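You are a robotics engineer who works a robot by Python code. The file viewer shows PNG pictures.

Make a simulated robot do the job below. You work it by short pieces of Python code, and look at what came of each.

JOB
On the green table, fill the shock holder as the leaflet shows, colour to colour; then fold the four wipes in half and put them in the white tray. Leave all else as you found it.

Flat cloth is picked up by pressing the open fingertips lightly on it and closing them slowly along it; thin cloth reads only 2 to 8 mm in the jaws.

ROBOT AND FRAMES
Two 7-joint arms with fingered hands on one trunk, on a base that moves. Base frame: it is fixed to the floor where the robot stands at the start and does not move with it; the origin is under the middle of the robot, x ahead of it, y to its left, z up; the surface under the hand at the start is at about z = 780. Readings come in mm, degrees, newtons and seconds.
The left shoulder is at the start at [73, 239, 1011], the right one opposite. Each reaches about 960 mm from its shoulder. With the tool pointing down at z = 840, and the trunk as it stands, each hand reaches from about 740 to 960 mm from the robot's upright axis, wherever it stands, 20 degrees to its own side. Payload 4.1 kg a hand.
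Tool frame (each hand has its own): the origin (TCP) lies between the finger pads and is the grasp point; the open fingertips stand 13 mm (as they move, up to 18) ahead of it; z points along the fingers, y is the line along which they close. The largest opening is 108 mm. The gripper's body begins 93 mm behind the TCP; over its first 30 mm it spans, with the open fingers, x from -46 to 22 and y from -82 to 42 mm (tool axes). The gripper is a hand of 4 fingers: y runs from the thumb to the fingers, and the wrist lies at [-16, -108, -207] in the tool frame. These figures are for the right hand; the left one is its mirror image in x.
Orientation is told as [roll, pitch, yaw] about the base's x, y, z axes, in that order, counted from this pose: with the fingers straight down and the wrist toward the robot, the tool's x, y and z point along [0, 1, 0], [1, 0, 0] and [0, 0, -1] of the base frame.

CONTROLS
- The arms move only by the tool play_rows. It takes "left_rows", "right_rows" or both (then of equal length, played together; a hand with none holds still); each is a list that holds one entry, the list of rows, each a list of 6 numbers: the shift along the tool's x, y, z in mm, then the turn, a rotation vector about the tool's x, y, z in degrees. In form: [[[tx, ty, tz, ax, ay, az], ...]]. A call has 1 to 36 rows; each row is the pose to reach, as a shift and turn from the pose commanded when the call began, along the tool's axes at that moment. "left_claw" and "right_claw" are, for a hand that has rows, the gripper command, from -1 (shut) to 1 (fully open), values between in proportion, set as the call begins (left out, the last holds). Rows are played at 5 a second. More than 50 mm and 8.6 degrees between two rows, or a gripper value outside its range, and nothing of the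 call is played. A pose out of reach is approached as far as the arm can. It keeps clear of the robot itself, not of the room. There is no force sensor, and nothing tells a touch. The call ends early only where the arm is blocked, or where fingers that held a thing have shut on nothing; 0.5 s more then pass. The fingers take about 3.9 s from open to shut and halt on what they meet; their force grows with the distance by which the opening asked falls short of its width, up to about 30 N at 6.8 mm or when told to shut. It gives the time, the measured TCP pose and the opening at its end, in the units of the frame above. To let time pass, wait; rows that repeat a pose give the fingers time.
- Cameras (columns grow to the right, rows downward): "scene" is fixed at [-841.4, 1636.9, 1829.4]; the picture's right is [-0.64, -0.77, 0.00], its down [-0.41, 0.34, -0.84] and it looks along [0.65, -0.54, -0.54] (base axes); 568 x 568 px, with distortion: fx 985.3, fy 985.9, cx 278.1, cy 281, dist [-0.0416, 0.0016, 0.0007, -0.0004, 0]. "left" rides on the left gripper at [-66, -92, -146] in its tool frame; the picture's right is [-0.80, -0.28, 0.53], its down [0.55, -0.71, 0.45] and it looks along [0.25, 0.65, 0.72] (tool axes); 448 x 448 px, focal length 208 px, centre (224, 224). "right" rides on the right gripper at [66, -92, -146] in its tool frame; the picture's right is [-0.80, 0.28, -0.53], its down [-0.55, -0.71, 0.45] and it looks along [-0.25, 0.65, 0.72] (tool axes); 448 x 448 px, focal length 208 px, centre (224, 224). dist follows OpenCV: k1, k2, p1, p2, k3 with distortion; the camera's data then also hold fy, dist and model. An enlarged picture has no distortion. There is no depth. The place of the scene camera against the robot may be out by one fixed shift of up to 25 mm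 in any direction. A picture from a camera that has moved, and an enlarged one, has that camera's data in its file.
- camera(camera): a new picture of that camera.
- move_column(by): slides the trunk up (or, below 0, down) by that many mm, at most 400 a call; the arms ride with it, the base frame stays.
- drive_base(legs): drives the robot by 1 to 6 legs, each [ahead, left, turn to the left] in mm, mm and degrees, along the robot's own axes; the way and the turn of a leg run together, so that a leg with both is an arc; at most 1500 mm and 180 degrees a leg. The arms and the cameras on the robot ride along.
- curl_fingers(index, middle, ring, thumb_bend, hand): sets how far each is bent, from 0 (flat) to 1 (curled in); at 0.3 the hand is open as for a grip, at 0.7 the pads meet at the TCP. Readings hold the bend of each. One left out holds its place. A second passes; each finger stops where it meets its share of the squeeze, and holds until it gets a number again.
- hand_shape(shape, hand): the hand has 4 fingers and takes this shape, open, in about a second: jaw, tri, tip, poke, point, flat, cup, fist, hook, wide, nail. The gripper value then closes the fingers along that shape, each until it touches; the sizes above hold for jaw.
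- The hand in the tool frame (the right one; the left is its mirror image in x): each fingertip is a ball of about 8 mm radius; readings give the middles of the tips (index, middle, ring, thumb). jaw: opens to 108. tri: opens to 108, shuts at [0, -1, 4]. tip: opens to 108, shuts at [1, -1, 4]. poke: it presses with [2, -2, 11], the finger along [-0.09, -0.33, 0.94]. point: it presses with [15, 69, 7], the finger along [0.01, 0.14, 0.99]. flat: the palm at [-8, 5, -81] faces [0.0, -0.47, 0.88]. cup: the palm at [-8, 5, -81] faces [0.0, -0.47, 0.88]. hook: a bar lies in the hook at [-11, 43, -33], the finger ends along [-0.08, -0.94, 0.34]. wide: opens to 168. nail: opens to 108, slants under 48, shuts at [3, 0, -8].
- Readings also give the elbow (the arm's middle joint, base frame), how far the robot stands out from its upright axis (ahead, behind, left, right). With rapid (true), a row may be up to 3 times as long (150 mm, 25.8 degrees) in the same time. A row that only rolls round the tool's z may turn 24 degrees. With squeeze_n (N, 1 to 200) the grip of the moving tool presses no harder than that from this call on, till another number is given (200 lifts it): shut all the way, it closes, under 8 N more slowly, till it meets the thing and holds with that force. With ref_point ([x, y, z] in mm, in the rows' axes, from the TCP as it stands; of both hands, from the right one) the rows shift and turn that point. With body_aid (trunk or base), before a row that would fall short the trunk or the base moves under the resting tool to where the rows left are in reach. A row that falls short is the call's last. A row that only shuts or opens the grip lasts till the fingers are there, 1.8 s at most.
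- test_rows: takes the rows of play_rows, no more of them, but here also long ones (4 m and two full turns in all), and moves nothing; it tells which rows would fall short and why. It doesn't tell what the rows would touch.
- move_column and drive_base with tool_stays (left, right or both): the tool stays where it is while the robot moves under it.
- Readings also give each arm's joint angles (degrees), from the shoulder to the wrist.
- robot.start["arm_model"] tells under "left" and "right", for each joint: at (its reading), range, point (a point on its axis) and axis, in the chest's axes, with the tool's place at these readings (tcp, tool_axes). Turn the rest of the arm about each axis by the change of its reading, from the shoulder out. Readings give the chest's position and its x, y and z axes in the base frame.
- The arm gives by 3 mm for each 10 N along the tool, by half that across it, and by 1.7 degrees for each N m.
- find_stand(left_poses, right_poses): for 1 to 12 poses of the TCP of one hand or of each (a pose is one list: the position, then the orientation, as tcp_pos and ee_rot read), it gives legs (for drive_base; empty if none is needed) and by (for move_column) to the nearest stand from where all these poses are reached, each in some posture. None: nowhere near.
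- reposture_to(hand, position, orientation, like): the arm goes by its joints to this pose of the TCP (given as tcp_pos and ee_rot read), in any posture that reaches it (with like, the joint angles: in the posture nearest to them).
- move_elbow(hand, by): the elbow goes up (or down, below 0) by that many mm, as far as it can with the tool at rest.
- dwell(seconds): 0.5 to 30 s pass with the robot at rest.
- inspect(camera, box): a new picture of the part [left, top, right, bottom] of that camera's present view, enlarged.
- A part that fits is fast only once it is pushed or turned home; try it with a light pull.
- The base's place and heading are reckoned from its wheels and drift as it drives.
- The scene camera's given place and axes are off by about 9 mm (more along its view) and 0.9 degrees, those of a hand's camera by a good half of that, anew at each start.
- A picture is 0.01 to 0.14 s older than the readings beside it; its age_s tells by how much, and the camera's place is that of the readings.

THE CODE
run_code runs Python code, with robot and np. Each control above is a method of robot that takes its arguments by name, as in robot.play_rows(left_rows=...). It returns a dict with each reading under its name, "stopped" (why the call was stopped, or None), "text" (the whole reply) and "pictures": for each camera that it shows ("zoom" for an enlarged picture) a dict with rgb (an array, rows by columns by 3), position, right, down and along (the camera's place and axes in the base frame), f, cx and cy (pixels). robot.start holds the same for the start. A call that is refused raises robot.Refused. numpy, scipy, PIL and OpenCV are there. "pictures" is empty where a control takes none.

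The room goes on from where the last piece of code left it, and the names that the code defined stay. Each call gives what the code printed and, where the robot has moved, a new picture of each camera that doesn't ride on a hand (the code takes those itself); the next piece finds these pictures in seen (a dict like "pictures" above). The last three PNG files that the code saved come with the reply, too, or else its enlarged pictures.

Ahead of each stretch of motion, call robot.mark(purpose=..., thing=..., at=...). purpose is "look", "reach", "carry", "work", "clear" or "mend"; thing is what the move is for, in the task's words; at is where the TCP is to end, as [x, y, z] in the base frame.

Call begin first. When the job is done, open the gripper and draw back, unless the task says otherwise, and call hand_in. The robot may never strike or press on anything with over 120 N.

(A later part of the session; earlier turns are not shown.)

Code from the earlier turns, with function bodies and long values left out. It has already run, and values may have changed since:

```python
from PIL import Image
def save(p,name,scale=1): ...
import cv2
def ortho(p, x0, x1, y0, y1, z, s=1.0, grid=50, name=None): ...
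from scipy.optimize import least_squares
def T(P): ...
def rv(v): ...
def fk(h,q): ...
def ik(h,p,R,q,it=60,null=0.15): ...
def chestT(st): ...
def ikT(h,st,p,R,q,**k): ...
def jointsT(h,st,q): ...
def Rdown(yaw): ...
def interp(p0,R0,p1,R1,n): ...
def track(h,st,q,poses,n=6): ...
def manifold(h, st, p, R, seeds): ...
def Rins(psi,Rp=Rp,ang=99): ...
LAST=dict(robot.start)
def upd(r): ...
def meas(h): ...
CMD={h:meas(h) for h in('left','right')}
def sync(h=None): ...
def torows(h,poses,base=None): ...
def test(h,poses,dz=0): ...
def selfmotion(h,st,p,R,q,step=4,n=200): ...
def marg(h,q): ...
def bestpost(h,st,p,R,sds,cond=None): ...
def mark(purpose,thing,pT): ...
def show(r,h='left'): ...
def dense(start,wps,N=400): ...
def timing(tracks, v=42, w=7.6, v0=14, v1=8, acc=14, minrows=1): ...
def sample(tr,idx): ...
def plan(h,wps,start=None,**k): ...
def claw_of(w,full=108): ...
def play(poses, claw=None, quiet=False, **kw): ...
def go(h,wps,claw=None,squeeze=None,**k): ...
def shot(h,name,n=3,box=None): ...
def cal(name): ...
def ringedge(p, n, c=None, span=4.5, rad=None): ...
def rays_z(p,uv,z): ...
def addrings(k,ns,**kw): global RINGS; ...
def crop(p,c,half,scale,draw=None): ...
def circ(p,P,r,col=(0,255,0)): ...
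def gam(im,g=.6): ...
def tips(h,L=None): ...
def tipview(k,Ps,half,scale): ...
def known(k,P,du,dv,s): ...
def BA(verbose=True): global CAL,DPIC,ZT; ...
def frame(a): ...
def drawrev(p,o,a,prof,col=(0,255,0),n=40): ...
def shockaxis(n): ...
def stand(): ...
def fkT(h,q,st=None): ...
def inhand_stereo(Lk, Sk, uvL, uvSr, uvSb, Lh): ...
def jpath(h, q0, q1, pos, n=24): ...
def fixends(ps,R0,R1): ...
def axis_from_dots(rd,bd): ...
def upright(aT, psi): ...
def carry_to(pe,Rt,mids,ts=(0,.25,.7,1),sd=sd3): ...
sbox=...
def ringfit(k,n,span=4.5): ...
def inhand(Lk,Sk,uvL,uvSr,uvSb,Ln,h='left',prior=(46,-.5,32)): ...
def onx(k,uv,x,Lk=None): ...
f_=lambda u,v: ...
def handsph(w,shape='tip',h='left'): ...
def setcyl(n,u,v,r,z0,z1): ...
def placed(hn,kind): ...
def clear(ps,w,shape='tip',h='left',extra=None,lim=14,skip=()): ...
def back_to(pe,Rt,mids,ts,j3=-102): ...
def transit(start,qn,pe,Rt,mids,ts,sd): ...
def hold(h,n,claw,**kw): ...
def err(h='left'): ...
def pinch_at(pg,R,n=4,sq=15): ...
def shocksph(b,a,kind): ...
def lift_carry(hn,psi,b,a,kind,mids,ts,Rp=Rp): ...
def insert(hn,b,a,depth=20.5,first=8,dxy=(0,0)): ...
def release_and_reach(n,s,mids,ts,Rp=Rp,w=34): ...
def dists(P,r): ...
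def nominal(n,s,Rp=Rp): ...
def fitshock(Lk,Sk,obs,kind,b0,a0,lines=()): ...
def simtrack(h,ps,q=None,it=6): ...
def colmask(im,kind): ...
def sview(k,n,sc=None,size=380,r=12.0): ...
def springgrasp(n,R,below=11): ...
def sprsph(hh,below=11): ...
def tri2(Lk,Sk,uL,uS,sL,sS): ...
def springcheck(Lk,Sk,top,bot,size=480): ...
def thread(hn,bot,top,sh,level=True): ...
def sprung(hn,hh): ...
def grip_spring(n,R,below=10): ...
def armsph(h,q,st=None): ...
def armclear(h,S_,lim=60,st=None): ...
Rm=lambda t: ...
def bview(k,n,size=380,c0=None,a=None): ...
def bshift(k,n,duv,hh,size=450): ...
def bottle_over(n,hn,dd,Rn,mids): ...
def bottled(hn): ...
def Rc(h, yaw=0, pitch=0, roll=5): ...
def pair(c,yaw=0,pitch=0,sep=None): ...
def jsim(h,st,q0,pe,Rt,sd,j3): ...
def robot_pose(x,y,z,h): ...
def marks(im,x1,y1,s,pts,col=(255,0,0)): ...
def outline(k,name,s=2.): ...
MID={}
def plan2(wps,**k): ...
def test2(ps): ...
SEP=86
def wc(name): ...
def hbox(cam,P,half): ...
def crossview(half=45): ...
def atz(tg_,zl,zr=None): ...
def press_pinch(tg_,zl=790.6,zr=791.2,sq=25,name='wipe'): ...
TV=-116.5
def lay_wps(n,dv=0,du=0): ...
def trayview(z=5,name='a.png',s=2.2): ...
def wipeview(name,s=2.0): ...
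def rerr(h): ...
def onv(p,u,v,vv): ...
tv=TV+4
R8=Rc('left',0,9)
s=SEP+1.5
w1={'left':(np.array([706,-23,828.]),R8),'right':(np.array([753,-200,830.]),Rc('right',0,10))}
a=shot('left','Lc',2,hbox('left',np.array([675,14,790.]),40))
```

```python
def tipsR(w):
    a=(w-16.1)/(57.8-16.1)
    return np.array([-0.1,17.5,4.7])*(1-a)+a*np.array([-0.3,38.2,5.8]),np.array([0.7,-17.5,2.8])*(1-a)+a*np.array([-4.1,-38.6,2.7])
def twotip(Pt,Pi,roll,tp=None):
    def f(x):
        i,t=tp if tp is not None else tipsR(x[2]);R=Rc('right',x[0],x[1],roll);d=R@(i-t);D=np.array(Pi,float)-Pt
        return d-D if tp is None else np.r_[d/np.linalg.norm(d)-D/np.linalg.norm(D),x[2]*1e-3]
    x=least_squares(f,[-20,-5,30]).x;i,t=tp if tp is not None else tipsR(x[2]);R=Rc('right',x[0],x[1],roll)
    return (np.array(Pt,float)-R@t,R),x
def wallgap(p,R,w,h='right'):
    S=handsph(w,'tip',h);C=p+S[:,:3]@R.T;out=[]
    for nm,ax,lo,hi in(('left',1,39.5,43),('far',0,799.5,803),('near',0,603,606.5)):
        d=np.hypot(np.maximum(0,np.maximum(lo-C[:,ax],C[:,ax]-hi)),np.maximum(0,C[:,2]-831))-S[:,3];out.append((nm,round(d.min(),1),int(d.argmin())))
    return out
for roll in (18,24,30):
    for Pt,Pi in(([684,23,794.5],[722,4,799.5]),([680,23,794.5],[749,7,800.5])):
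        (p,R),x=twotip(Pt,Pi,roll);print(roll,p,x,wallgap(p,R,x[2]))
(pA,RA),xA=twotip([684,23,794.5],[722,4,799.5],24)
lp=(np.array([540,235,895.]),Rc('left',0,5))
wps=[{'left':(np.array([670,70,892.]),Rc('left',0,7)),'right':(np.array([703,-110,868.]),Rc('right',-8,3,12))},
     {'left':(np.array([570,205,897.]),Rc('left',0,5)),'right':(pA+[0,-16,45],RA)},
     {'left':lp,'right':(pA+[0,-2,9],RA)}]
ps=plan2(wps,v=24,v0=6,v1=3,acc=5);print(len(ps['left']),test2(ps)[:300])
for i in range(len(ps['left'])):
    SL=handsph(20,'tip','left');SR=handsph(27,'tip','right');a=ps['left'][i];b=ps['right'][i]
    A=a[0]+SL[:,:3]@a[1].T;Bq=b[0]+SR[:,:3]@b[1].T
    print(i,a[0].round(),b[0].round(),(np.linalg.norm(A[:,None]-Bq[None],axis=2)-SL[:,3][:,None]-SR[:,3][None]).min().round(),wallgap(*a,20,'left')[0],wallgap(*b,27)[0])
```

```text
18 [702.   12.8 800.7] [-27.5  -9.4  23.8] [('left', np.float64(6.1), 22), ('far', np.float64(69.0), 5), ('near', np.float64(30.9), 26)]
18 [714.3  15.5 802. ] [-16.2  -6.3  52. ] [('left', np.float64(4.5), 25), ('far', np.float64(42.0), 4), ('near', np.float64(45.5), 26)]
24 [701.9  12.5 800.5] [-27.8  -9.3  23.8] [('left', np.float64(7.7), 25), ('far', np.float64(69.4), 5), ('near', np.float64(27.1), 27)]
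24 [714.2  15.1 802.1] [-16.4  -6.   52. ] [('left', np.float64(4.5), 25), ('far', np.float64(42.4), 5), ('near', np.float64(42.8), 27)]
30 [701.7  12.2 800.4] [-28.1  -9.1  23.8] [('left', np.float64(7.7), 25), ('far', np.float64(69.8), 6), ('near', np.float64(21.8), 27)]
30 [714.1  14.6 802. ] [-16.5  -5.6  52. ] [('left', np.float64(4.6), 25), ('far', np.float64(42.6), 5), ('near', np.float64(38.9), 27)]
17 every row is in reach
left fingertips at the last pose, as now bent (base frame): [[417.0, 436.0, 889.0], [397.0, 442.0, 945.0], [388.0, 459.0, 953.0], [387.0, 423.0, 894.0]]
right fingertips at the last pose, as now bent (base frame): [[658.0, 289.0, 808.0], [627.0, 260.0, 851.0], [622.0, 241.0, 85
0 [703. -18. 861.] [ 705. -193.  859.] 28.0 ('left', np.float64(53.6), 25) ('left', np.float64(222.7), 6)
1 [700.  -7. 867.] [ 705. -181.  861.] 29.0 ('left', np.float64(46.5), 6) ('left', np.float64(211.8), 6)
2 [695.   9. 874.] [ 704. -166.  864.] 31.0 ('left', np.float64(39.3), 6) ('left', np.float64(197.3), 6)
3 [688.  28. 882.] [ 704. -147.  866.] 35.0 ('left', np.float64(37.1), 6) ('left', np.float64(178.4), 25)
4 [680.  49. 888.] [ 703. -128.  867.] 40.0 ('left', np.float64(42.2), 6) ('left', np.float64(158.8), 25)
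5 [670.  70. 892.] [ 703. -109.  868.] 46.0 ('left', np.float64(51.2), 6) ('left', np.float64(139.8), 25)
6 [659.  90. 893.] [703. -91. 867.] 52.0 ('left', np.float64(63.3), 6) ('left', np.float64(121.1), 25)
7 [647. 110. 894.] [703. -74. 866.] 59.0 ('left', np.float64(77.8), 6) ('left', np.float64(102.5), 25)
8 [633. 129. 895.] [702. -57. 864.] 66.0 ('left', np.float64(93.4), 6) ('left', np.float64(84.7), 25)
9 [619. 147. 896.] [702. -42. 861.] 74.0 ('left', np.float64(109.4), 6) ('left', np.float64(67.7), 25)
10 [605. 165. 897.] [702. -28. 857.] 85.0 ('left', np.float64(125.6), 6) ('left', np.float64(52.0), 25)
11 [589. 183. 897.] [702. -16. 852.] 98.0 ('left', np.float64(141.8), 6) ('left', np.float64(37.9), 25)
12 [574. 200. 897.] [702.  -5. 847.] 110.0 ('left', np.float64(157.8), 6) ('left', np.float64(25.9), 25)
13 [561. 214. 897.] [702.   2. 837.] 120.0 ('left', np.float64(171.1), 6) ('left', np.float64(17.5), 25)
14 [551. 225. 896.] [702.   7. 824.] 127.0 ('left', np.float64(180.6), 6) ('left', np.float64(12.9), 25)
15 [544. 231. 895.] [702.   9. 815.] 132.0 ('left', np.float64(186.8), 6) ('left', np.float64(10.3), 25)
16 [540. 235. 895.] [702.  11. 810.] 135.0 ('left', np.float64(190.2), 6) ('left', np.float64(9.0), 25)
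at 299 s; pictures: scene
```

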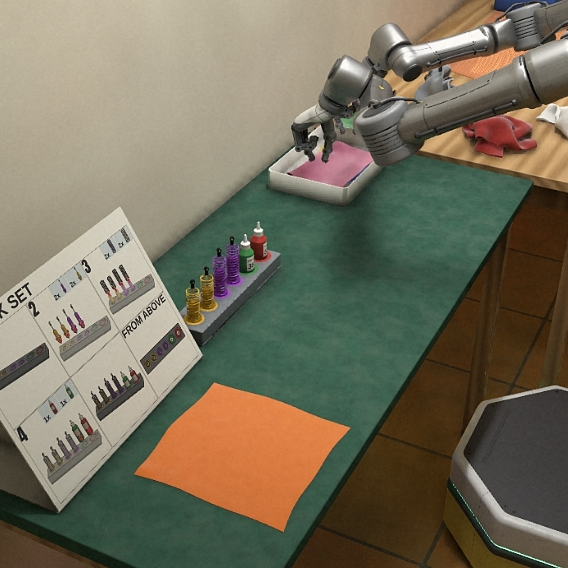

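```python
(pA,RA),xA=twotip([684,22.5,794.5],[722,4,799.5],20)
wps=[{'left':(np.array([670,70,892.]),Rc('left',0,7)),'right':(np.array([703,-110,868.]),Rc('right',-8,3,10))},
     {'left':(np.array([570,205,897.]),Rc('left',0,5)),'right':(pA+[0,-16,45],RA)},
     {'left':lp,'right':(pA+[0,-2,10],RA)}]
ps=plan2(wps,v=24,v0=6,v1=3,acc=5)
mark('mend','pink wipe',pA)
r=play(ps,claw={'right':claw_of(24.5),'left':claw_of(60)})
print(tips('right')[[0,3]],LAST['right_fingertips'])
a=shot('right','Rc',2,hbox('right',np.array([695,10,795.]),40))
b=shot('left','Lc2',2,hbox('left',np.array([695,10,805.]),40))
Image.fromarray(np.hstack([gam(a['rgb'],.8),gam(b['rgb'],.8)])).save('b.png')
Image.fromarray(ortho(cal('Rc'),620,790,-40,50,788,5,10)).save('a.png');print(cal('Rc')['position'])
```

```text
t 303.8 stopped None | left [540.1 235.  895.4] err [0.1 0.  0.4] [-0.1  0.2 -0.1] w 56.6 q [36.1, 62.2, -64.6, 127.6, 26.5, -68.6, 80.3] elb [ 258.9  550.4 1143. ] chest [3.7, 6.0, 1281.3]
t 303.8 stopped None | right [701.8  10.5 811.1] err [-0.2  0.1  0.5] [0.1 0.1 0.2] w 21.0 q [38.1, 14.8, -62.8, 78.7, -9.5, -70.2, 108.2] elb [ 334.5 -274.4  995. ] chest [3.7, 6.0, 1281.3]
[[721.2   3.  809.6]
 [683.8  20.3 804.7]] [[0.3, 20.2, 5.2], [-9.7, -4.4, -50.0], [-26.1, -7.2, -59.7], [-0.5, -21.2, 3.0]]
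[600.8  73.8 956.8]
at 304 s; pictures: scene, b.png, a.png
```

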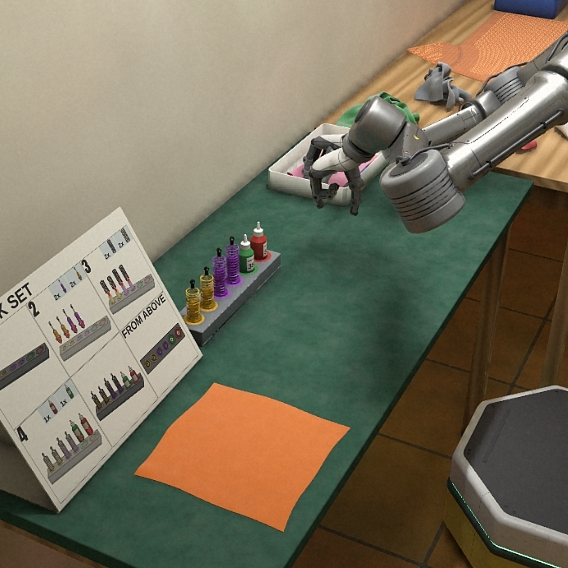

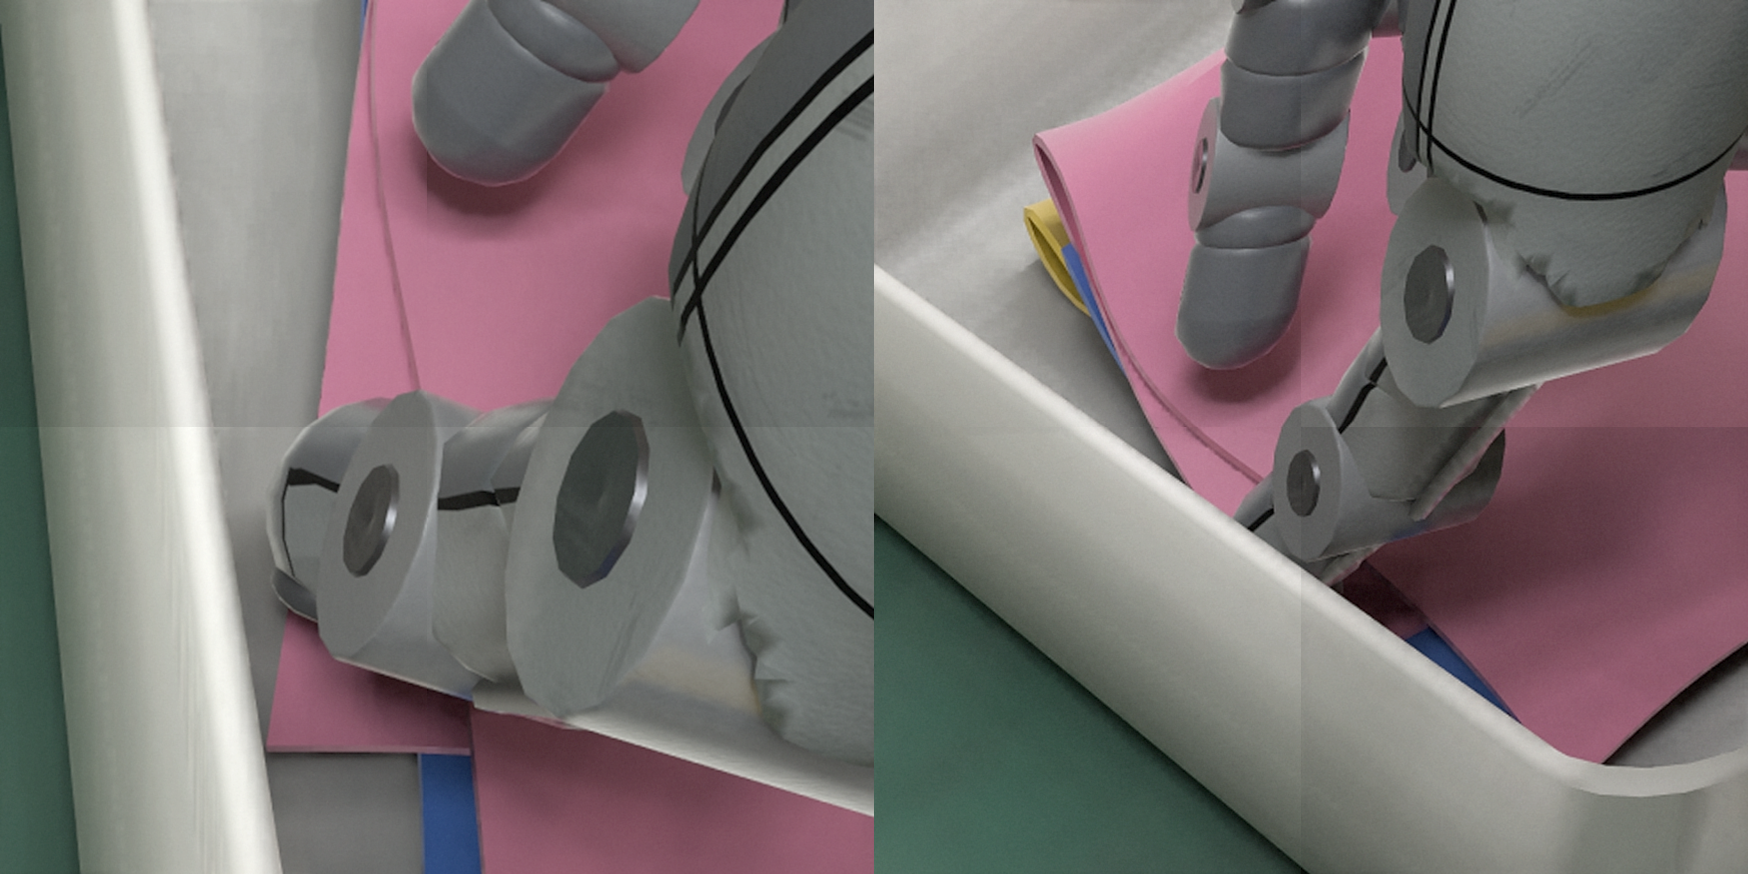

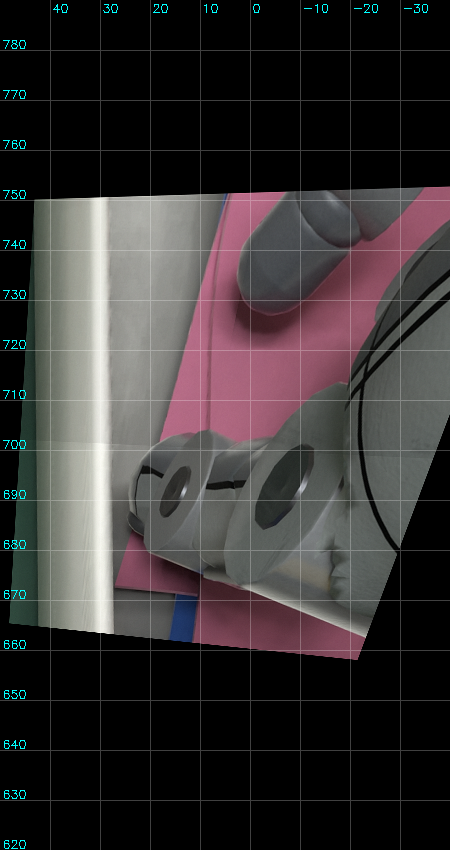

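```python
e0=err('right')
tp=(np.array(LAST['right_fingertips'][0]),np.array(LAST['right_fingertips'][3]))
(pA,RA),xA=twotip([684,21.5,794.0],[721.5,3.5,799.3],20,tp)
r=go('right',[(pA-e0,RA)],v=4,v0=3,v1=2,acc=3)
print(tips('right')[[0,3]],LAST['right_fingertips'],err('right')-e0)
a=shot('right','Rc',2,hbox('right',np.array([695,10,795.]),40))
b=shot('left','Lc2',2,hbox('left',np.array([705,10,805.]),40))
Image.fromarray(np.hstack([gam(a['rgb'],.8),gam(b['rgb'],.8)])).save('b.png')
```

```text
t 304.9 stopped None | right [701.9  11.8 802.7] err [-0.   0.4  2.6] [ 0.  -0.2  0.2] w 22.1 q [38.3, 14.3, -64.1, 76.7, -10.4, -69.6, 110.4] elb [ 334.8 -271.3  995. ] chest [2.6, 5.5, 1281.2]
[[721.2   4.  801.5]
 [684.1  21.7 796.1]] [[0.3, 20.2, 5.2], [-9.7, -4.4, -50.0], [-26.1, -7.2, -59.7], [-0.5, -21.2, 3.0]] [0.1 0.3 2.2]
at 305 s; pictures: scene, b.png
```

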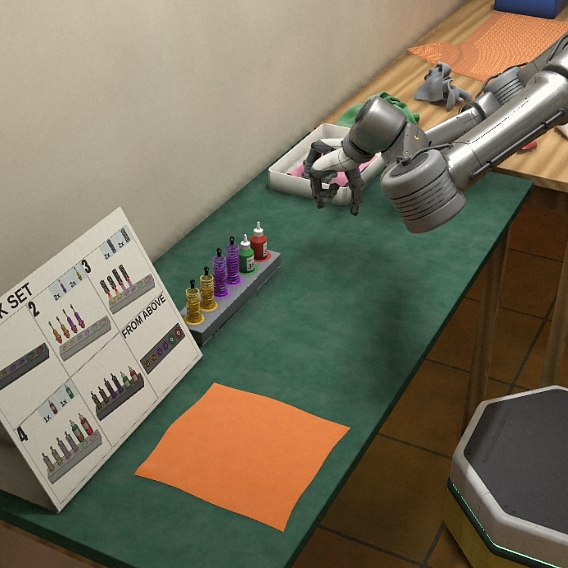

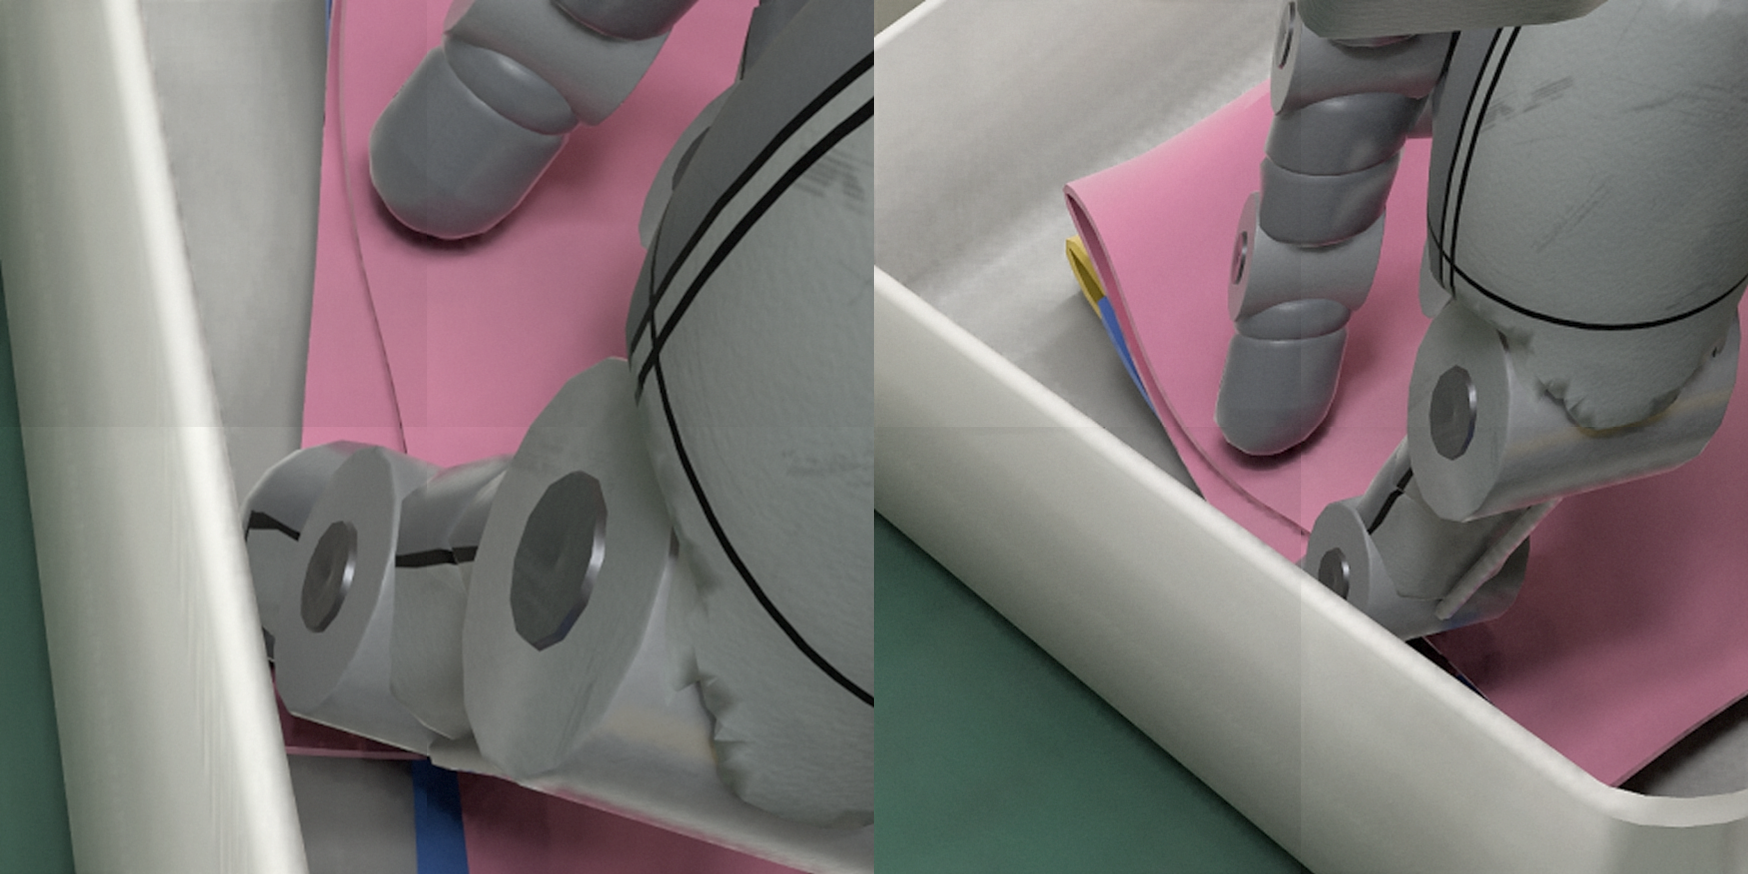

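```python
Pt0,Pi0=np.array([684,21.5,794.8]),np.array([721.5,3.5,797.8]);Pt1,Pi1=np.array([680.5,22,794.8]),np.array([747,7.5,799.0])
(p0,R0_),x0=twotip(Pt0,Pi0,20,tp)
r=play({'right':[(p0-e0,R0_)]},quiet=True);print(tips('right')[[0,3]],err('right')-e0)
rows=[]
for k in range(1,6):
    a=k/5;(p,R),x=twotip(Pt0+(Pt1-Pt0)*a,Pi0+(Pi1-Pi0)*a,20);rows.append((p-e0,R))
print(x)
r=play({'right':rows},claw=claw_of(x[2]+2.2))
print(tips('right')[[0,3]],LAST['right_fingertips'],err('right')-e0)
a=shot('right','Rc',2,hbox('right',np.array([705,10,795.]),56))
b=shot('left','Lc2',2,hbox('left',np.array([705,10,805.]),40))
Image.fromarray(np.hstack([cv2.resize(gam(x_['rgb'],.8),(850,850)) for x_ in(a,b)])).save('b.png')
```

```text
[[721.7   3.8 799.2]
 [684.3  21.6 796.2]] [0.4 0.1 1.4]
[-15.4  -5.   49.1]
t 307.4 stopped None | right [714.4  15.2 801.3] err [0.7 0.3 0.4] [ 0.1 -0.1 -0. ] w 33.0 q [40.7, 18.2, -63.5, 77.4, 1.2, -58.5, 99.0] elb [ 349.4 -292.9 1011. ] chest [3.9, 6.0, 1281.1]
[[722.9  15.7 804.5]
 [708.2  18.5 803.7]] [[3.4, 8.3, -1.4], [-9.1, -4.5, -55.8], [-26.5, -7.7, -64.6], [2.4, -6.6, -2.3]] [ 0.8  0.3 -0.1]
at 308 s; pictures: scene, b.png
```

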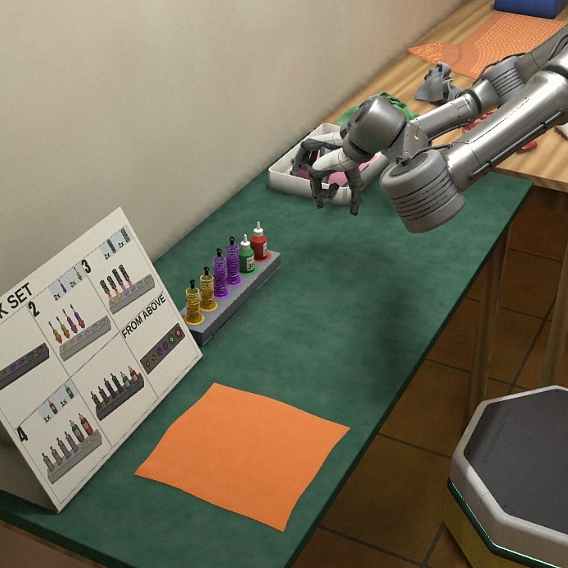

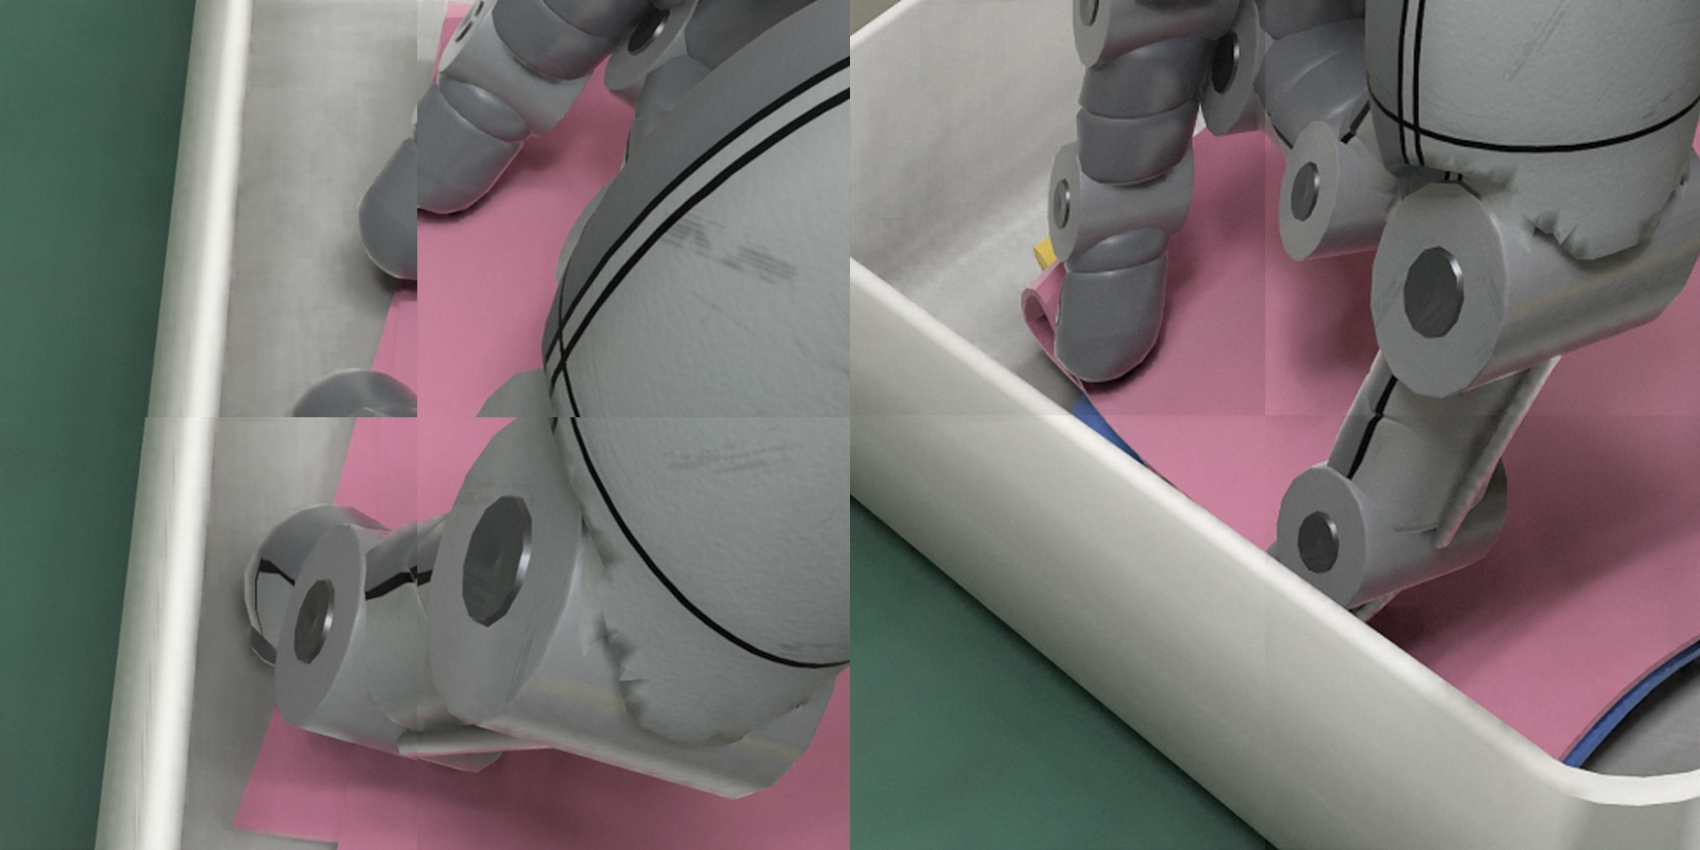

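```python
r=robot.camera(camera='right');print(r['text'][:1200]);upd(r)
print(tips('right')[[0,3]],LAST['right_fingertips'],err('right')-e0)
a=shot('right','Rc',2,hbox('right',np.array([705,0,795.]),80))
b=shot('left','Lc2',2,hbox('left',np.array([705,-20,805.]),64))
Image.fromarray(np.hstack([cv2.resize(gam(x_['rgb'],.8),(850,850)) for x_ in(a,b)])).save('b.png')
Image.fromarray(ortho(cal('Rc'),610,810,-80,50,794,4,10)).save('a.png')
```

```text
taken
[[722.9  15.7 804.5]
 [708.2  18.5 803.7]] [[3.4, 8.3, -1.4], [-9.1, -4.5, -55.8], [-26.5, -7.7, -64.6], [2.4, -6.6, -2.3]] [ 0.8  0.3 -0.1]
at 308 s; pictures: b.png, a.png
```

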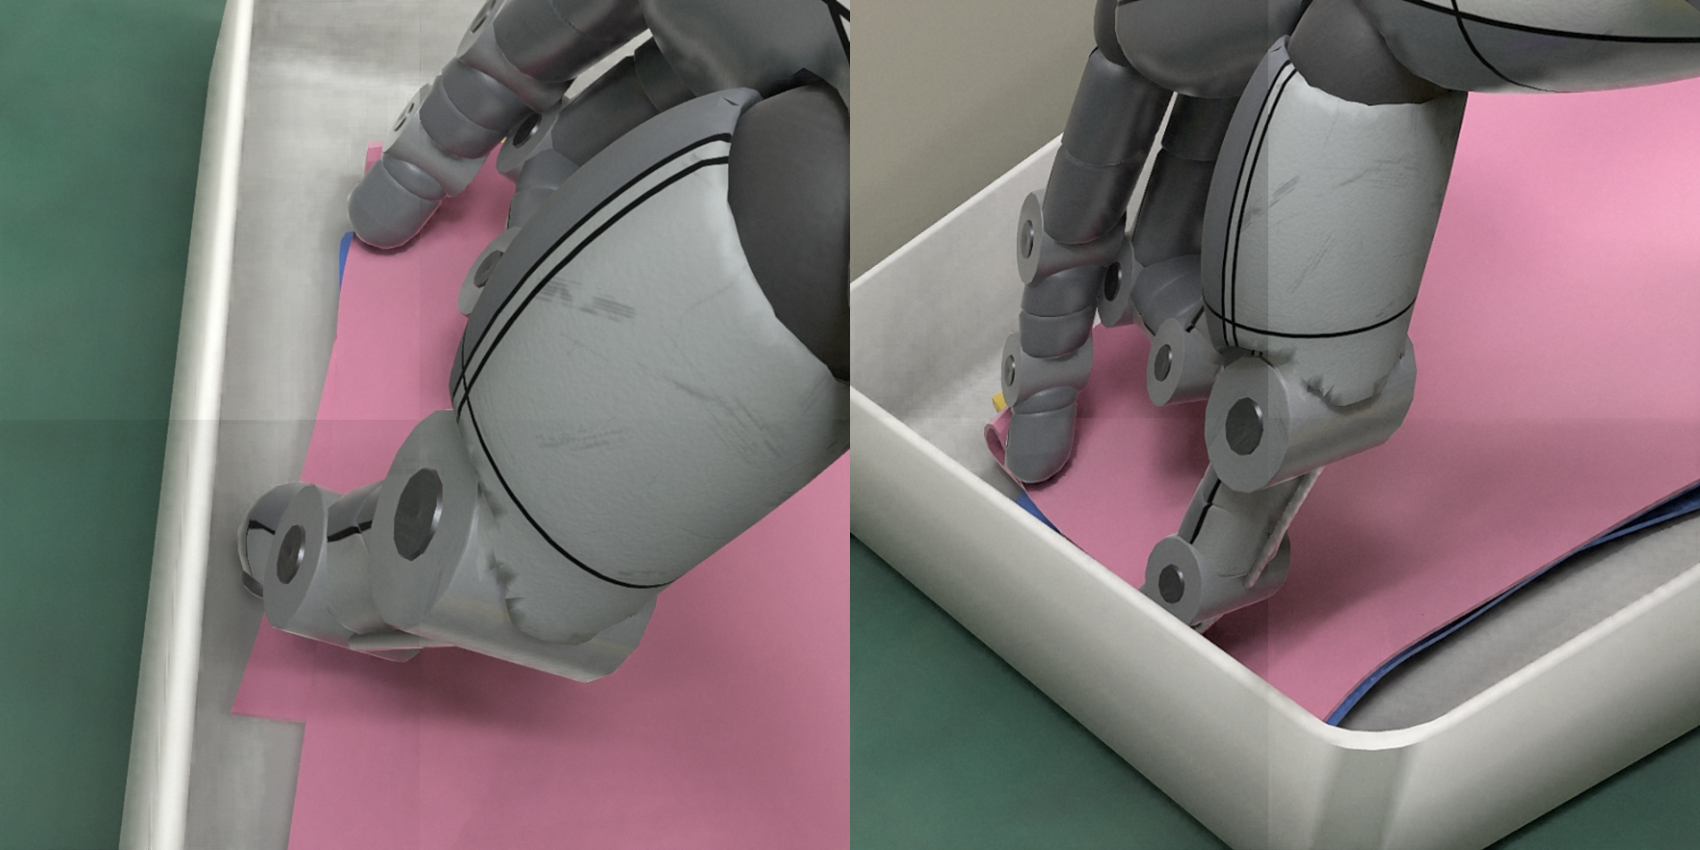

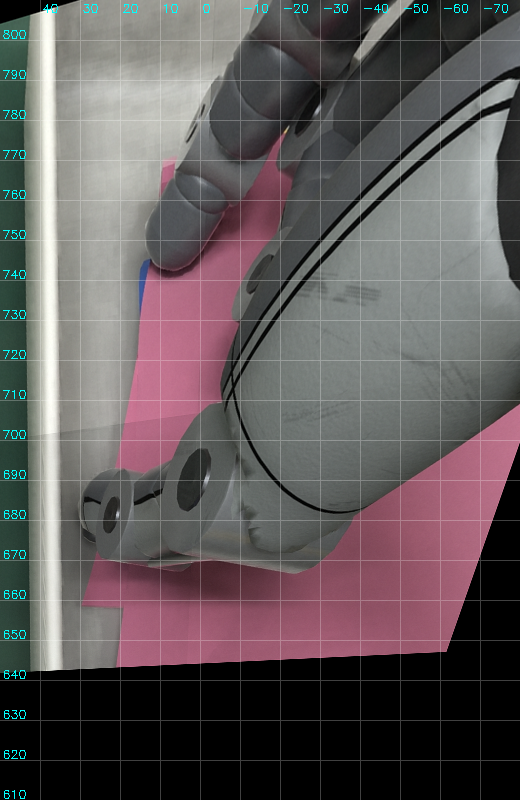

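```python
r=upd(robot.dwell(seconds=0.5));print(r['text'][:1400])
print(tips('right')[[0,3]],LAST['right_fingertips'],err('right')-e0)
shot('right','Rc',2,[120,224,344,448]);shot('left','Lc2',2,hbox('left',np.array([660,-80,795.]),90))
Image.fromarray(np.hstack([ortho(cal('Rc'),600,810,-100,50,792,4,10),ortho(cal('Lc2'),600,810,-260,50,792,4,10)])).save('a.png')
save(shot('scene','S',2,sbox([690,-60,800],50)),'b.png',1)
```

```text
time: 308.6
left_tcp_pos: [402.2, 430.2, 895.4]
left_ee_rot: [-5.1, 5.2, 23.3]
left_grip_width: 56.6
left_shape: tip
left_bend: [0.48, 0.93, 0.95, 0.49]
left_fingertips: [[-0.2, 36.9, 3.6], [9.4, -3.1, -52.0], [26.9, -7.1, -60.3], [3.9, -38.0, 2.7]]
left_joint angles: [36.1, 62.3, -64.6, 127.6, 26.5, -68.6, 80.3]
left_elbow: [18.0, 608.0, 1143.0]
right_tcp_pos: [649.7, 297.7, 802.2]
right_ee_rot: [20.2, -4.9, 8.0]
right_grip_width: 52.6
right_shape: tip
right_bend: [0.51, 0.93, 0.95, 0.5]
right_fingertips: [[0.0, 33.2, 3.8], [-9.0, -4.3, -51.6], [-26.6, -6.8, -59.7], [-3.8, -33.9, 3.2]]
right_joint angles: [40.8, 18.2, -63.5, 77.5, 1.3, -58.6, 99.0]
right_elbow: [438.0, -130.0, 1012.0]
trunk travel left (down, up): [-788.0, 152.0]
robot x, y, heading: [-0.6, 5.1, 24.2]
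stands out: [760.0, 290.0, 620.0, 380.0]
chest position: [3.6, 5.9, 1281.1]
chest axes: [[0.9124, 0.4093, -0.0038], [-0.4093, 0.9124, -0.0011], [0.003, 0.0026, 1.0]]
[[747.    7.6 801.5]
 [681.6  21.7 795. ]] [[0.0, 33.2, 3.8], [-9.0, -4.3, -51.6], [-26.6, -6.8, -59.7], [-3.8, -33.9, 3.2]] [0.9 0.2 0.8]
at 309 s; pictures: scene, a.png, b.png
```

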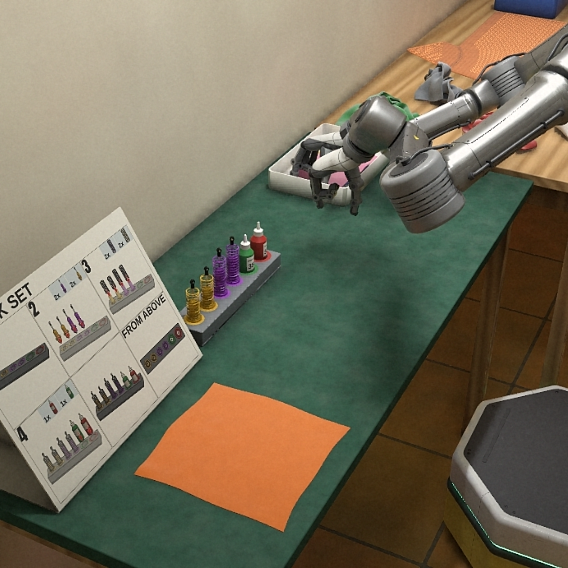

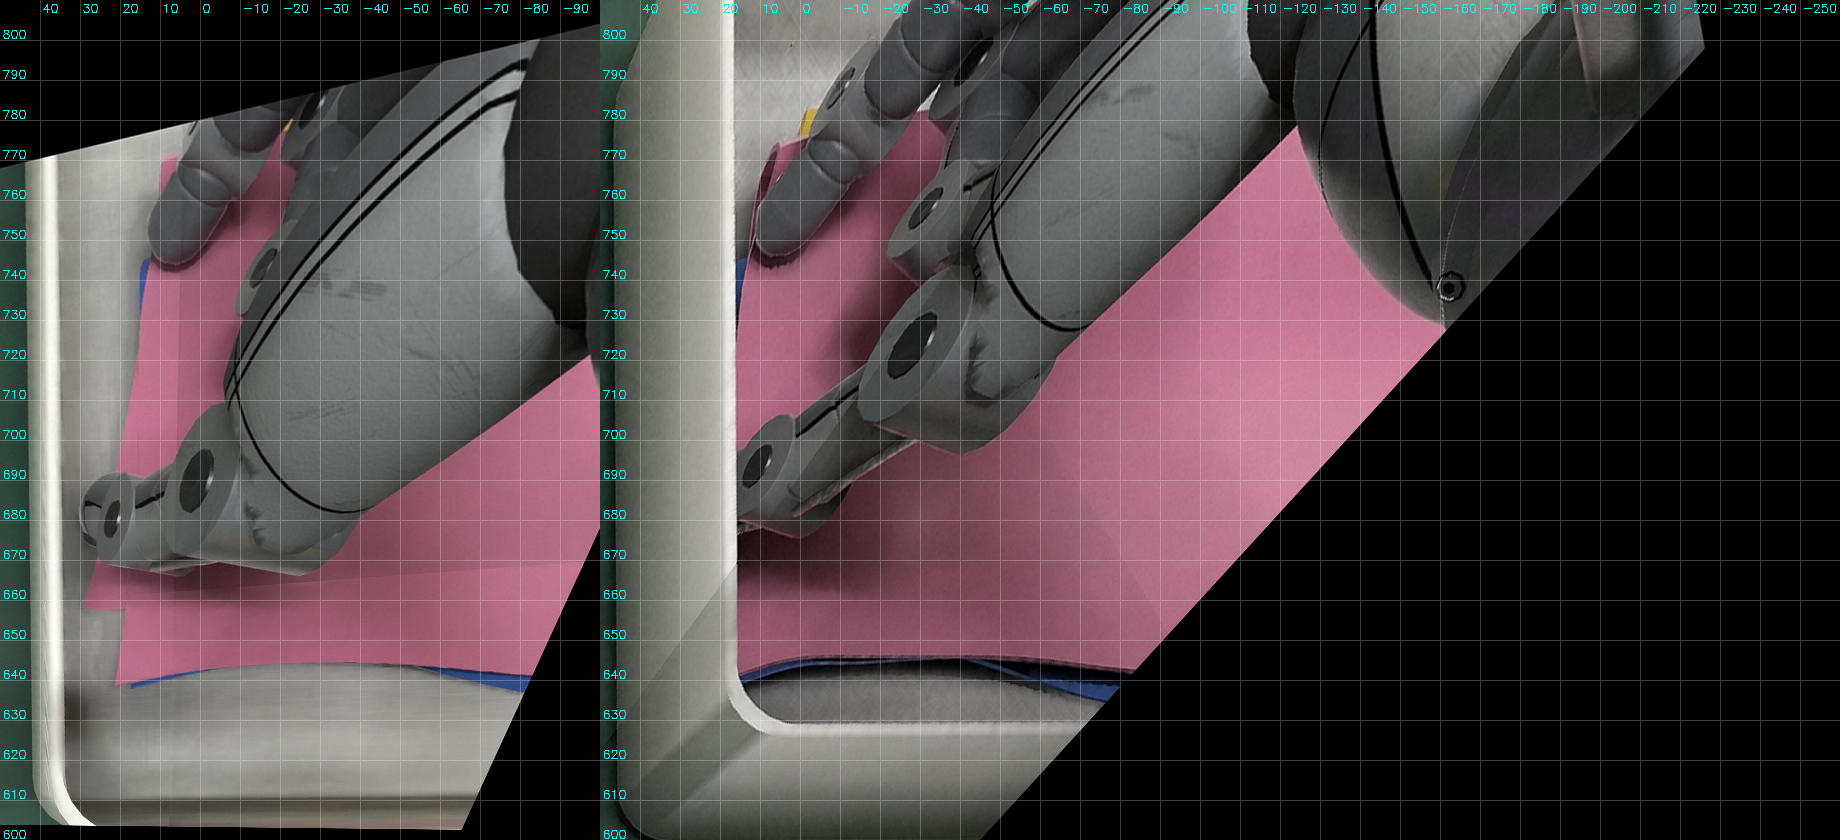

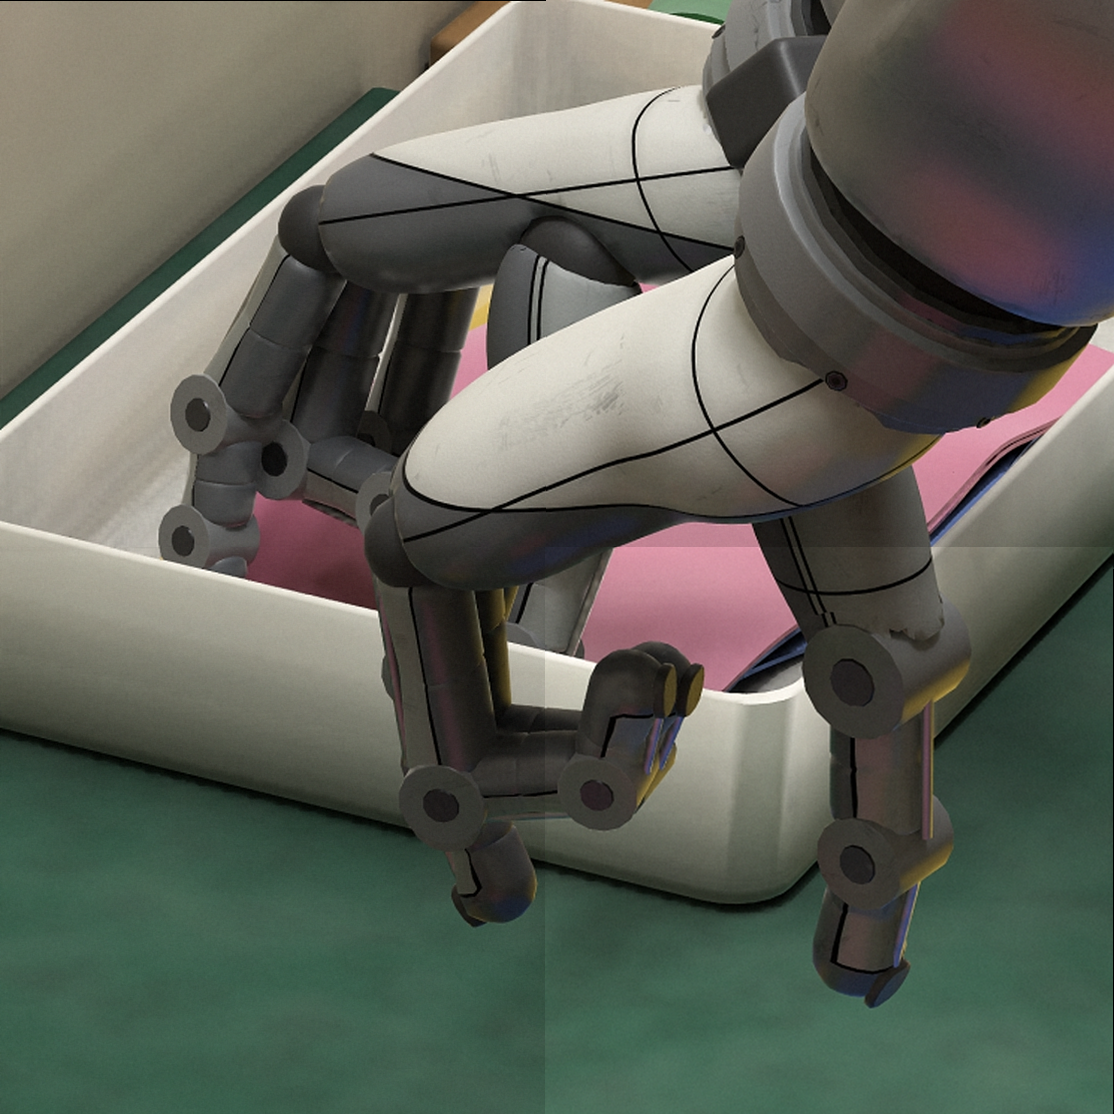

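```python
print(LAST['time'],meas('right')[0],CMD['right'][0],meas('left')[0],CMD['left'][0])
c,yaw=MID['orange'];c=c+[0,2];DV=590
pR,RR=CMD['right'];fin=pair([c[0]-2,c[1]-DV,835],yaw+1.5,0.5)
wps=[{'left':(np.array([532,243,894.]),Rc('left',0,5)),'right':(pR+[0,-5,30],RR)},
     {'left':(np.array([505,270,888.]),Rc('left',0.5,4)),'right':(np.array([680,25,885.]),Rc('right',-10,-2,15))},
     {'left':(np.array([455,315,868.]),Rc('left',1.5,2)),'right':(np.array([530,115,880.]),Rc('right',-2,0.5,8))},fin]
ps=plan2(wps,v=28,v0=5,v1=6,acc=5);print(len(ps['left']),test2(ps)[:40])
for i in range(len(ps['left'])):
    SL=handsph(60,'tip','left');SR=handsph(60,'tip','right');a=ps['left'][i];b=ps['right'][i]
    A=a[0]+SL[:,:3]@a[1].T;Bq=b[0]+SR[:,:3]@b[1].T
    print(i,a[0].round(),b[0].round(),(np.linalg.norm(A[:,None]-Bq[None],axis=2)-SL[:,3][:,None]-SR[:,3][None]).min().round(),[g[1] for g in wallgap(*b,52)])
```

```text
308.6 [714.5  15.2 802.2] [713.7  14.9 800.9] [540.  235.1 895.4] [540. 235. 895.]
19 every row is in reach
left fingertips at
0 [538. 237. 895.] [714.  13. 808.] 152.0 [np.float64(7.3), np.float64(42.1), np.float64(48.5)]
1 [534. 241. 894.] [714.  11. 819.] 158.0 [np.float64(9.5), np.float64(42.4), np.float64(53.3)]
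2 [529. 246. 894.] [713.  10. 835.] 166.0 [np.float64(10.4), np.float64(43.8), np.float64(57.9)]
3 [523. 252. 892.] [708.  13. 855.] 171.0 [np.float64(15.8), np.float64(53.8), np.float64(59.9)]
4 [517. 259. 891.] [695.  18. 876.] 174.0 [np.float64(31.9), np.float64(74.1), np.float64(57.9)]
5 [507. 268. 888.] [673.  28. 885.] 170.0 [np.float64(39.9), np.float64(96.8), np.float64(49.9)]
6 [497. 278. 886.] [650.  42. 885.] 159.0 [np.float64(39.8), np.float64(117.2), np.float64(40.8)]
7 [488. 286. 883.] [627.  56. 884.] 145.0 [np.float64(41.6), np.float64(138.0), np.float64(40.3)]
8 [480. 294. 880.] [605.  70. 884.] 130.0 [np.float64(46.0), np.float64(159.1), np.float64(48.3)]
9 [473. 301. 876.] [582.  84. 883.] 114.0 [np.float64(53.5), np.float64(180.6), np.float64(39.4)]
10 [465. 308. 873.] [559.  98. 882.] 98.0 [np.float64(62.9), np.float64(202.1), np.float64(38.4)]
11 [456. 314. 869.] [536. 112. 880.] 84.0 [np.float64(73.1), np.float64(224.2), np.float64(46.9)]
12 [447. 320. 864.] [513. 124. 878.] 70.0 [np.float64(81.8), np.float64(246.5), np.float64(61.6)]
13 [439. 325. 858.] [490. 135. 871.] 57.0 [np.float64(84.0), np.float64(267.6), np.float64(78.1)]
14 [430. 330. 851.] [468. 146. 861.] 45.0 [np.float64(84.7), np.float64(287.4), np.float64(95.7)]
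15 [423. 334. 846.] [450. 154. 852.] 36.0 [np.float64(85.7), np.float64(304.0), np.float64(110.5)]
16 [418. 336. 841.] [436. 160. 845.] 30.0 [np.float64(87.1), np.float64(317.2), np.float64(122.5)]
17 [414. 338. 837.] [426. 164. 839.] 26.0 [np.float64(88.5), np.float64(327.0), np.float64(131.5)]
18 [411. 339. 835.] [419. 167. 835.] 24.0 [np.float64(89.6), np.float64(333.3), np.float64(137.5)]
at 309 s; pictures: scene
```

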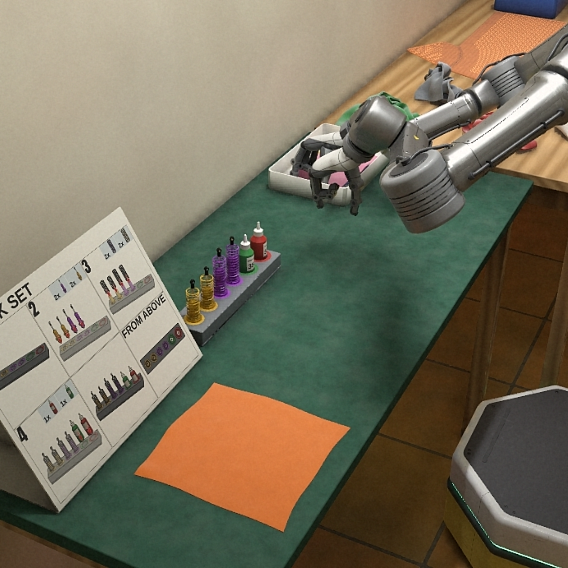

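```python
mark('reach','orange wipe',np.array([411,929,791.]))
r=play(ps)
save(shot('scene','S',2,sbox([700,TV,800],60)),'b.png',1)
r=upd(robot.drive_base(legs=[[0,DV,0]]));print(r['stopped'],r['robot x, y, heading'],T([*r['robot x, y, heading'][:2],0]));sync()
for h in CMD: show(r,h)
wipeview('orange')
```

```text
t 312.9 stopped None | left [411.3 338.7 835. ] err [ 0.3 -0.1 -0. ] [0.1 0.  0.1] w 56.6 q [5.7, 76.4, -59.8, 132.1, -2.2, -52.0, 90.5] elb [ 103.   608.1 1168. ] chest [1.4, 6.5, 1281.0]
t 312.9 stopped None | right [419.  167.1 835.3] err [-0.1  0.1  0.3] [-0.   0.1  0.1] w 52.7 q [39.2, 4.8, -84.9, 105.5, 1.0, -99.0, 97.3] elb [ 322.3 -207.   983. ] chest [1.4, 6.5, 1281.0]
None [-241.0, 542.4, 24.8] [ -5.8 593.5   0. ]
t 316.6 stopped None | left [401.2 932.8 835.6] err [0. 0. 0.] [0. 0. 0.] w 56.6 q [5.8, 76.4, -59.9, 132.2, -2.2, -52.1, 90.4] elb [  90. 1200. 1167.] chest [-238.8, 545.3, 1281.1]
t 316.6 stopped None | right [411.  761.4 835.4] err [0. 0. 0.] [0. 0. 0.] w 52.7 q [39.2, 5.0, -84.8, 105.6, 1.0, -98.9, 97.3] elb [317.7 386.6 983. ] chest [-238.8, 545.3, 1281.1]
at 317 s; pictures: scene, b.png, a.png
```

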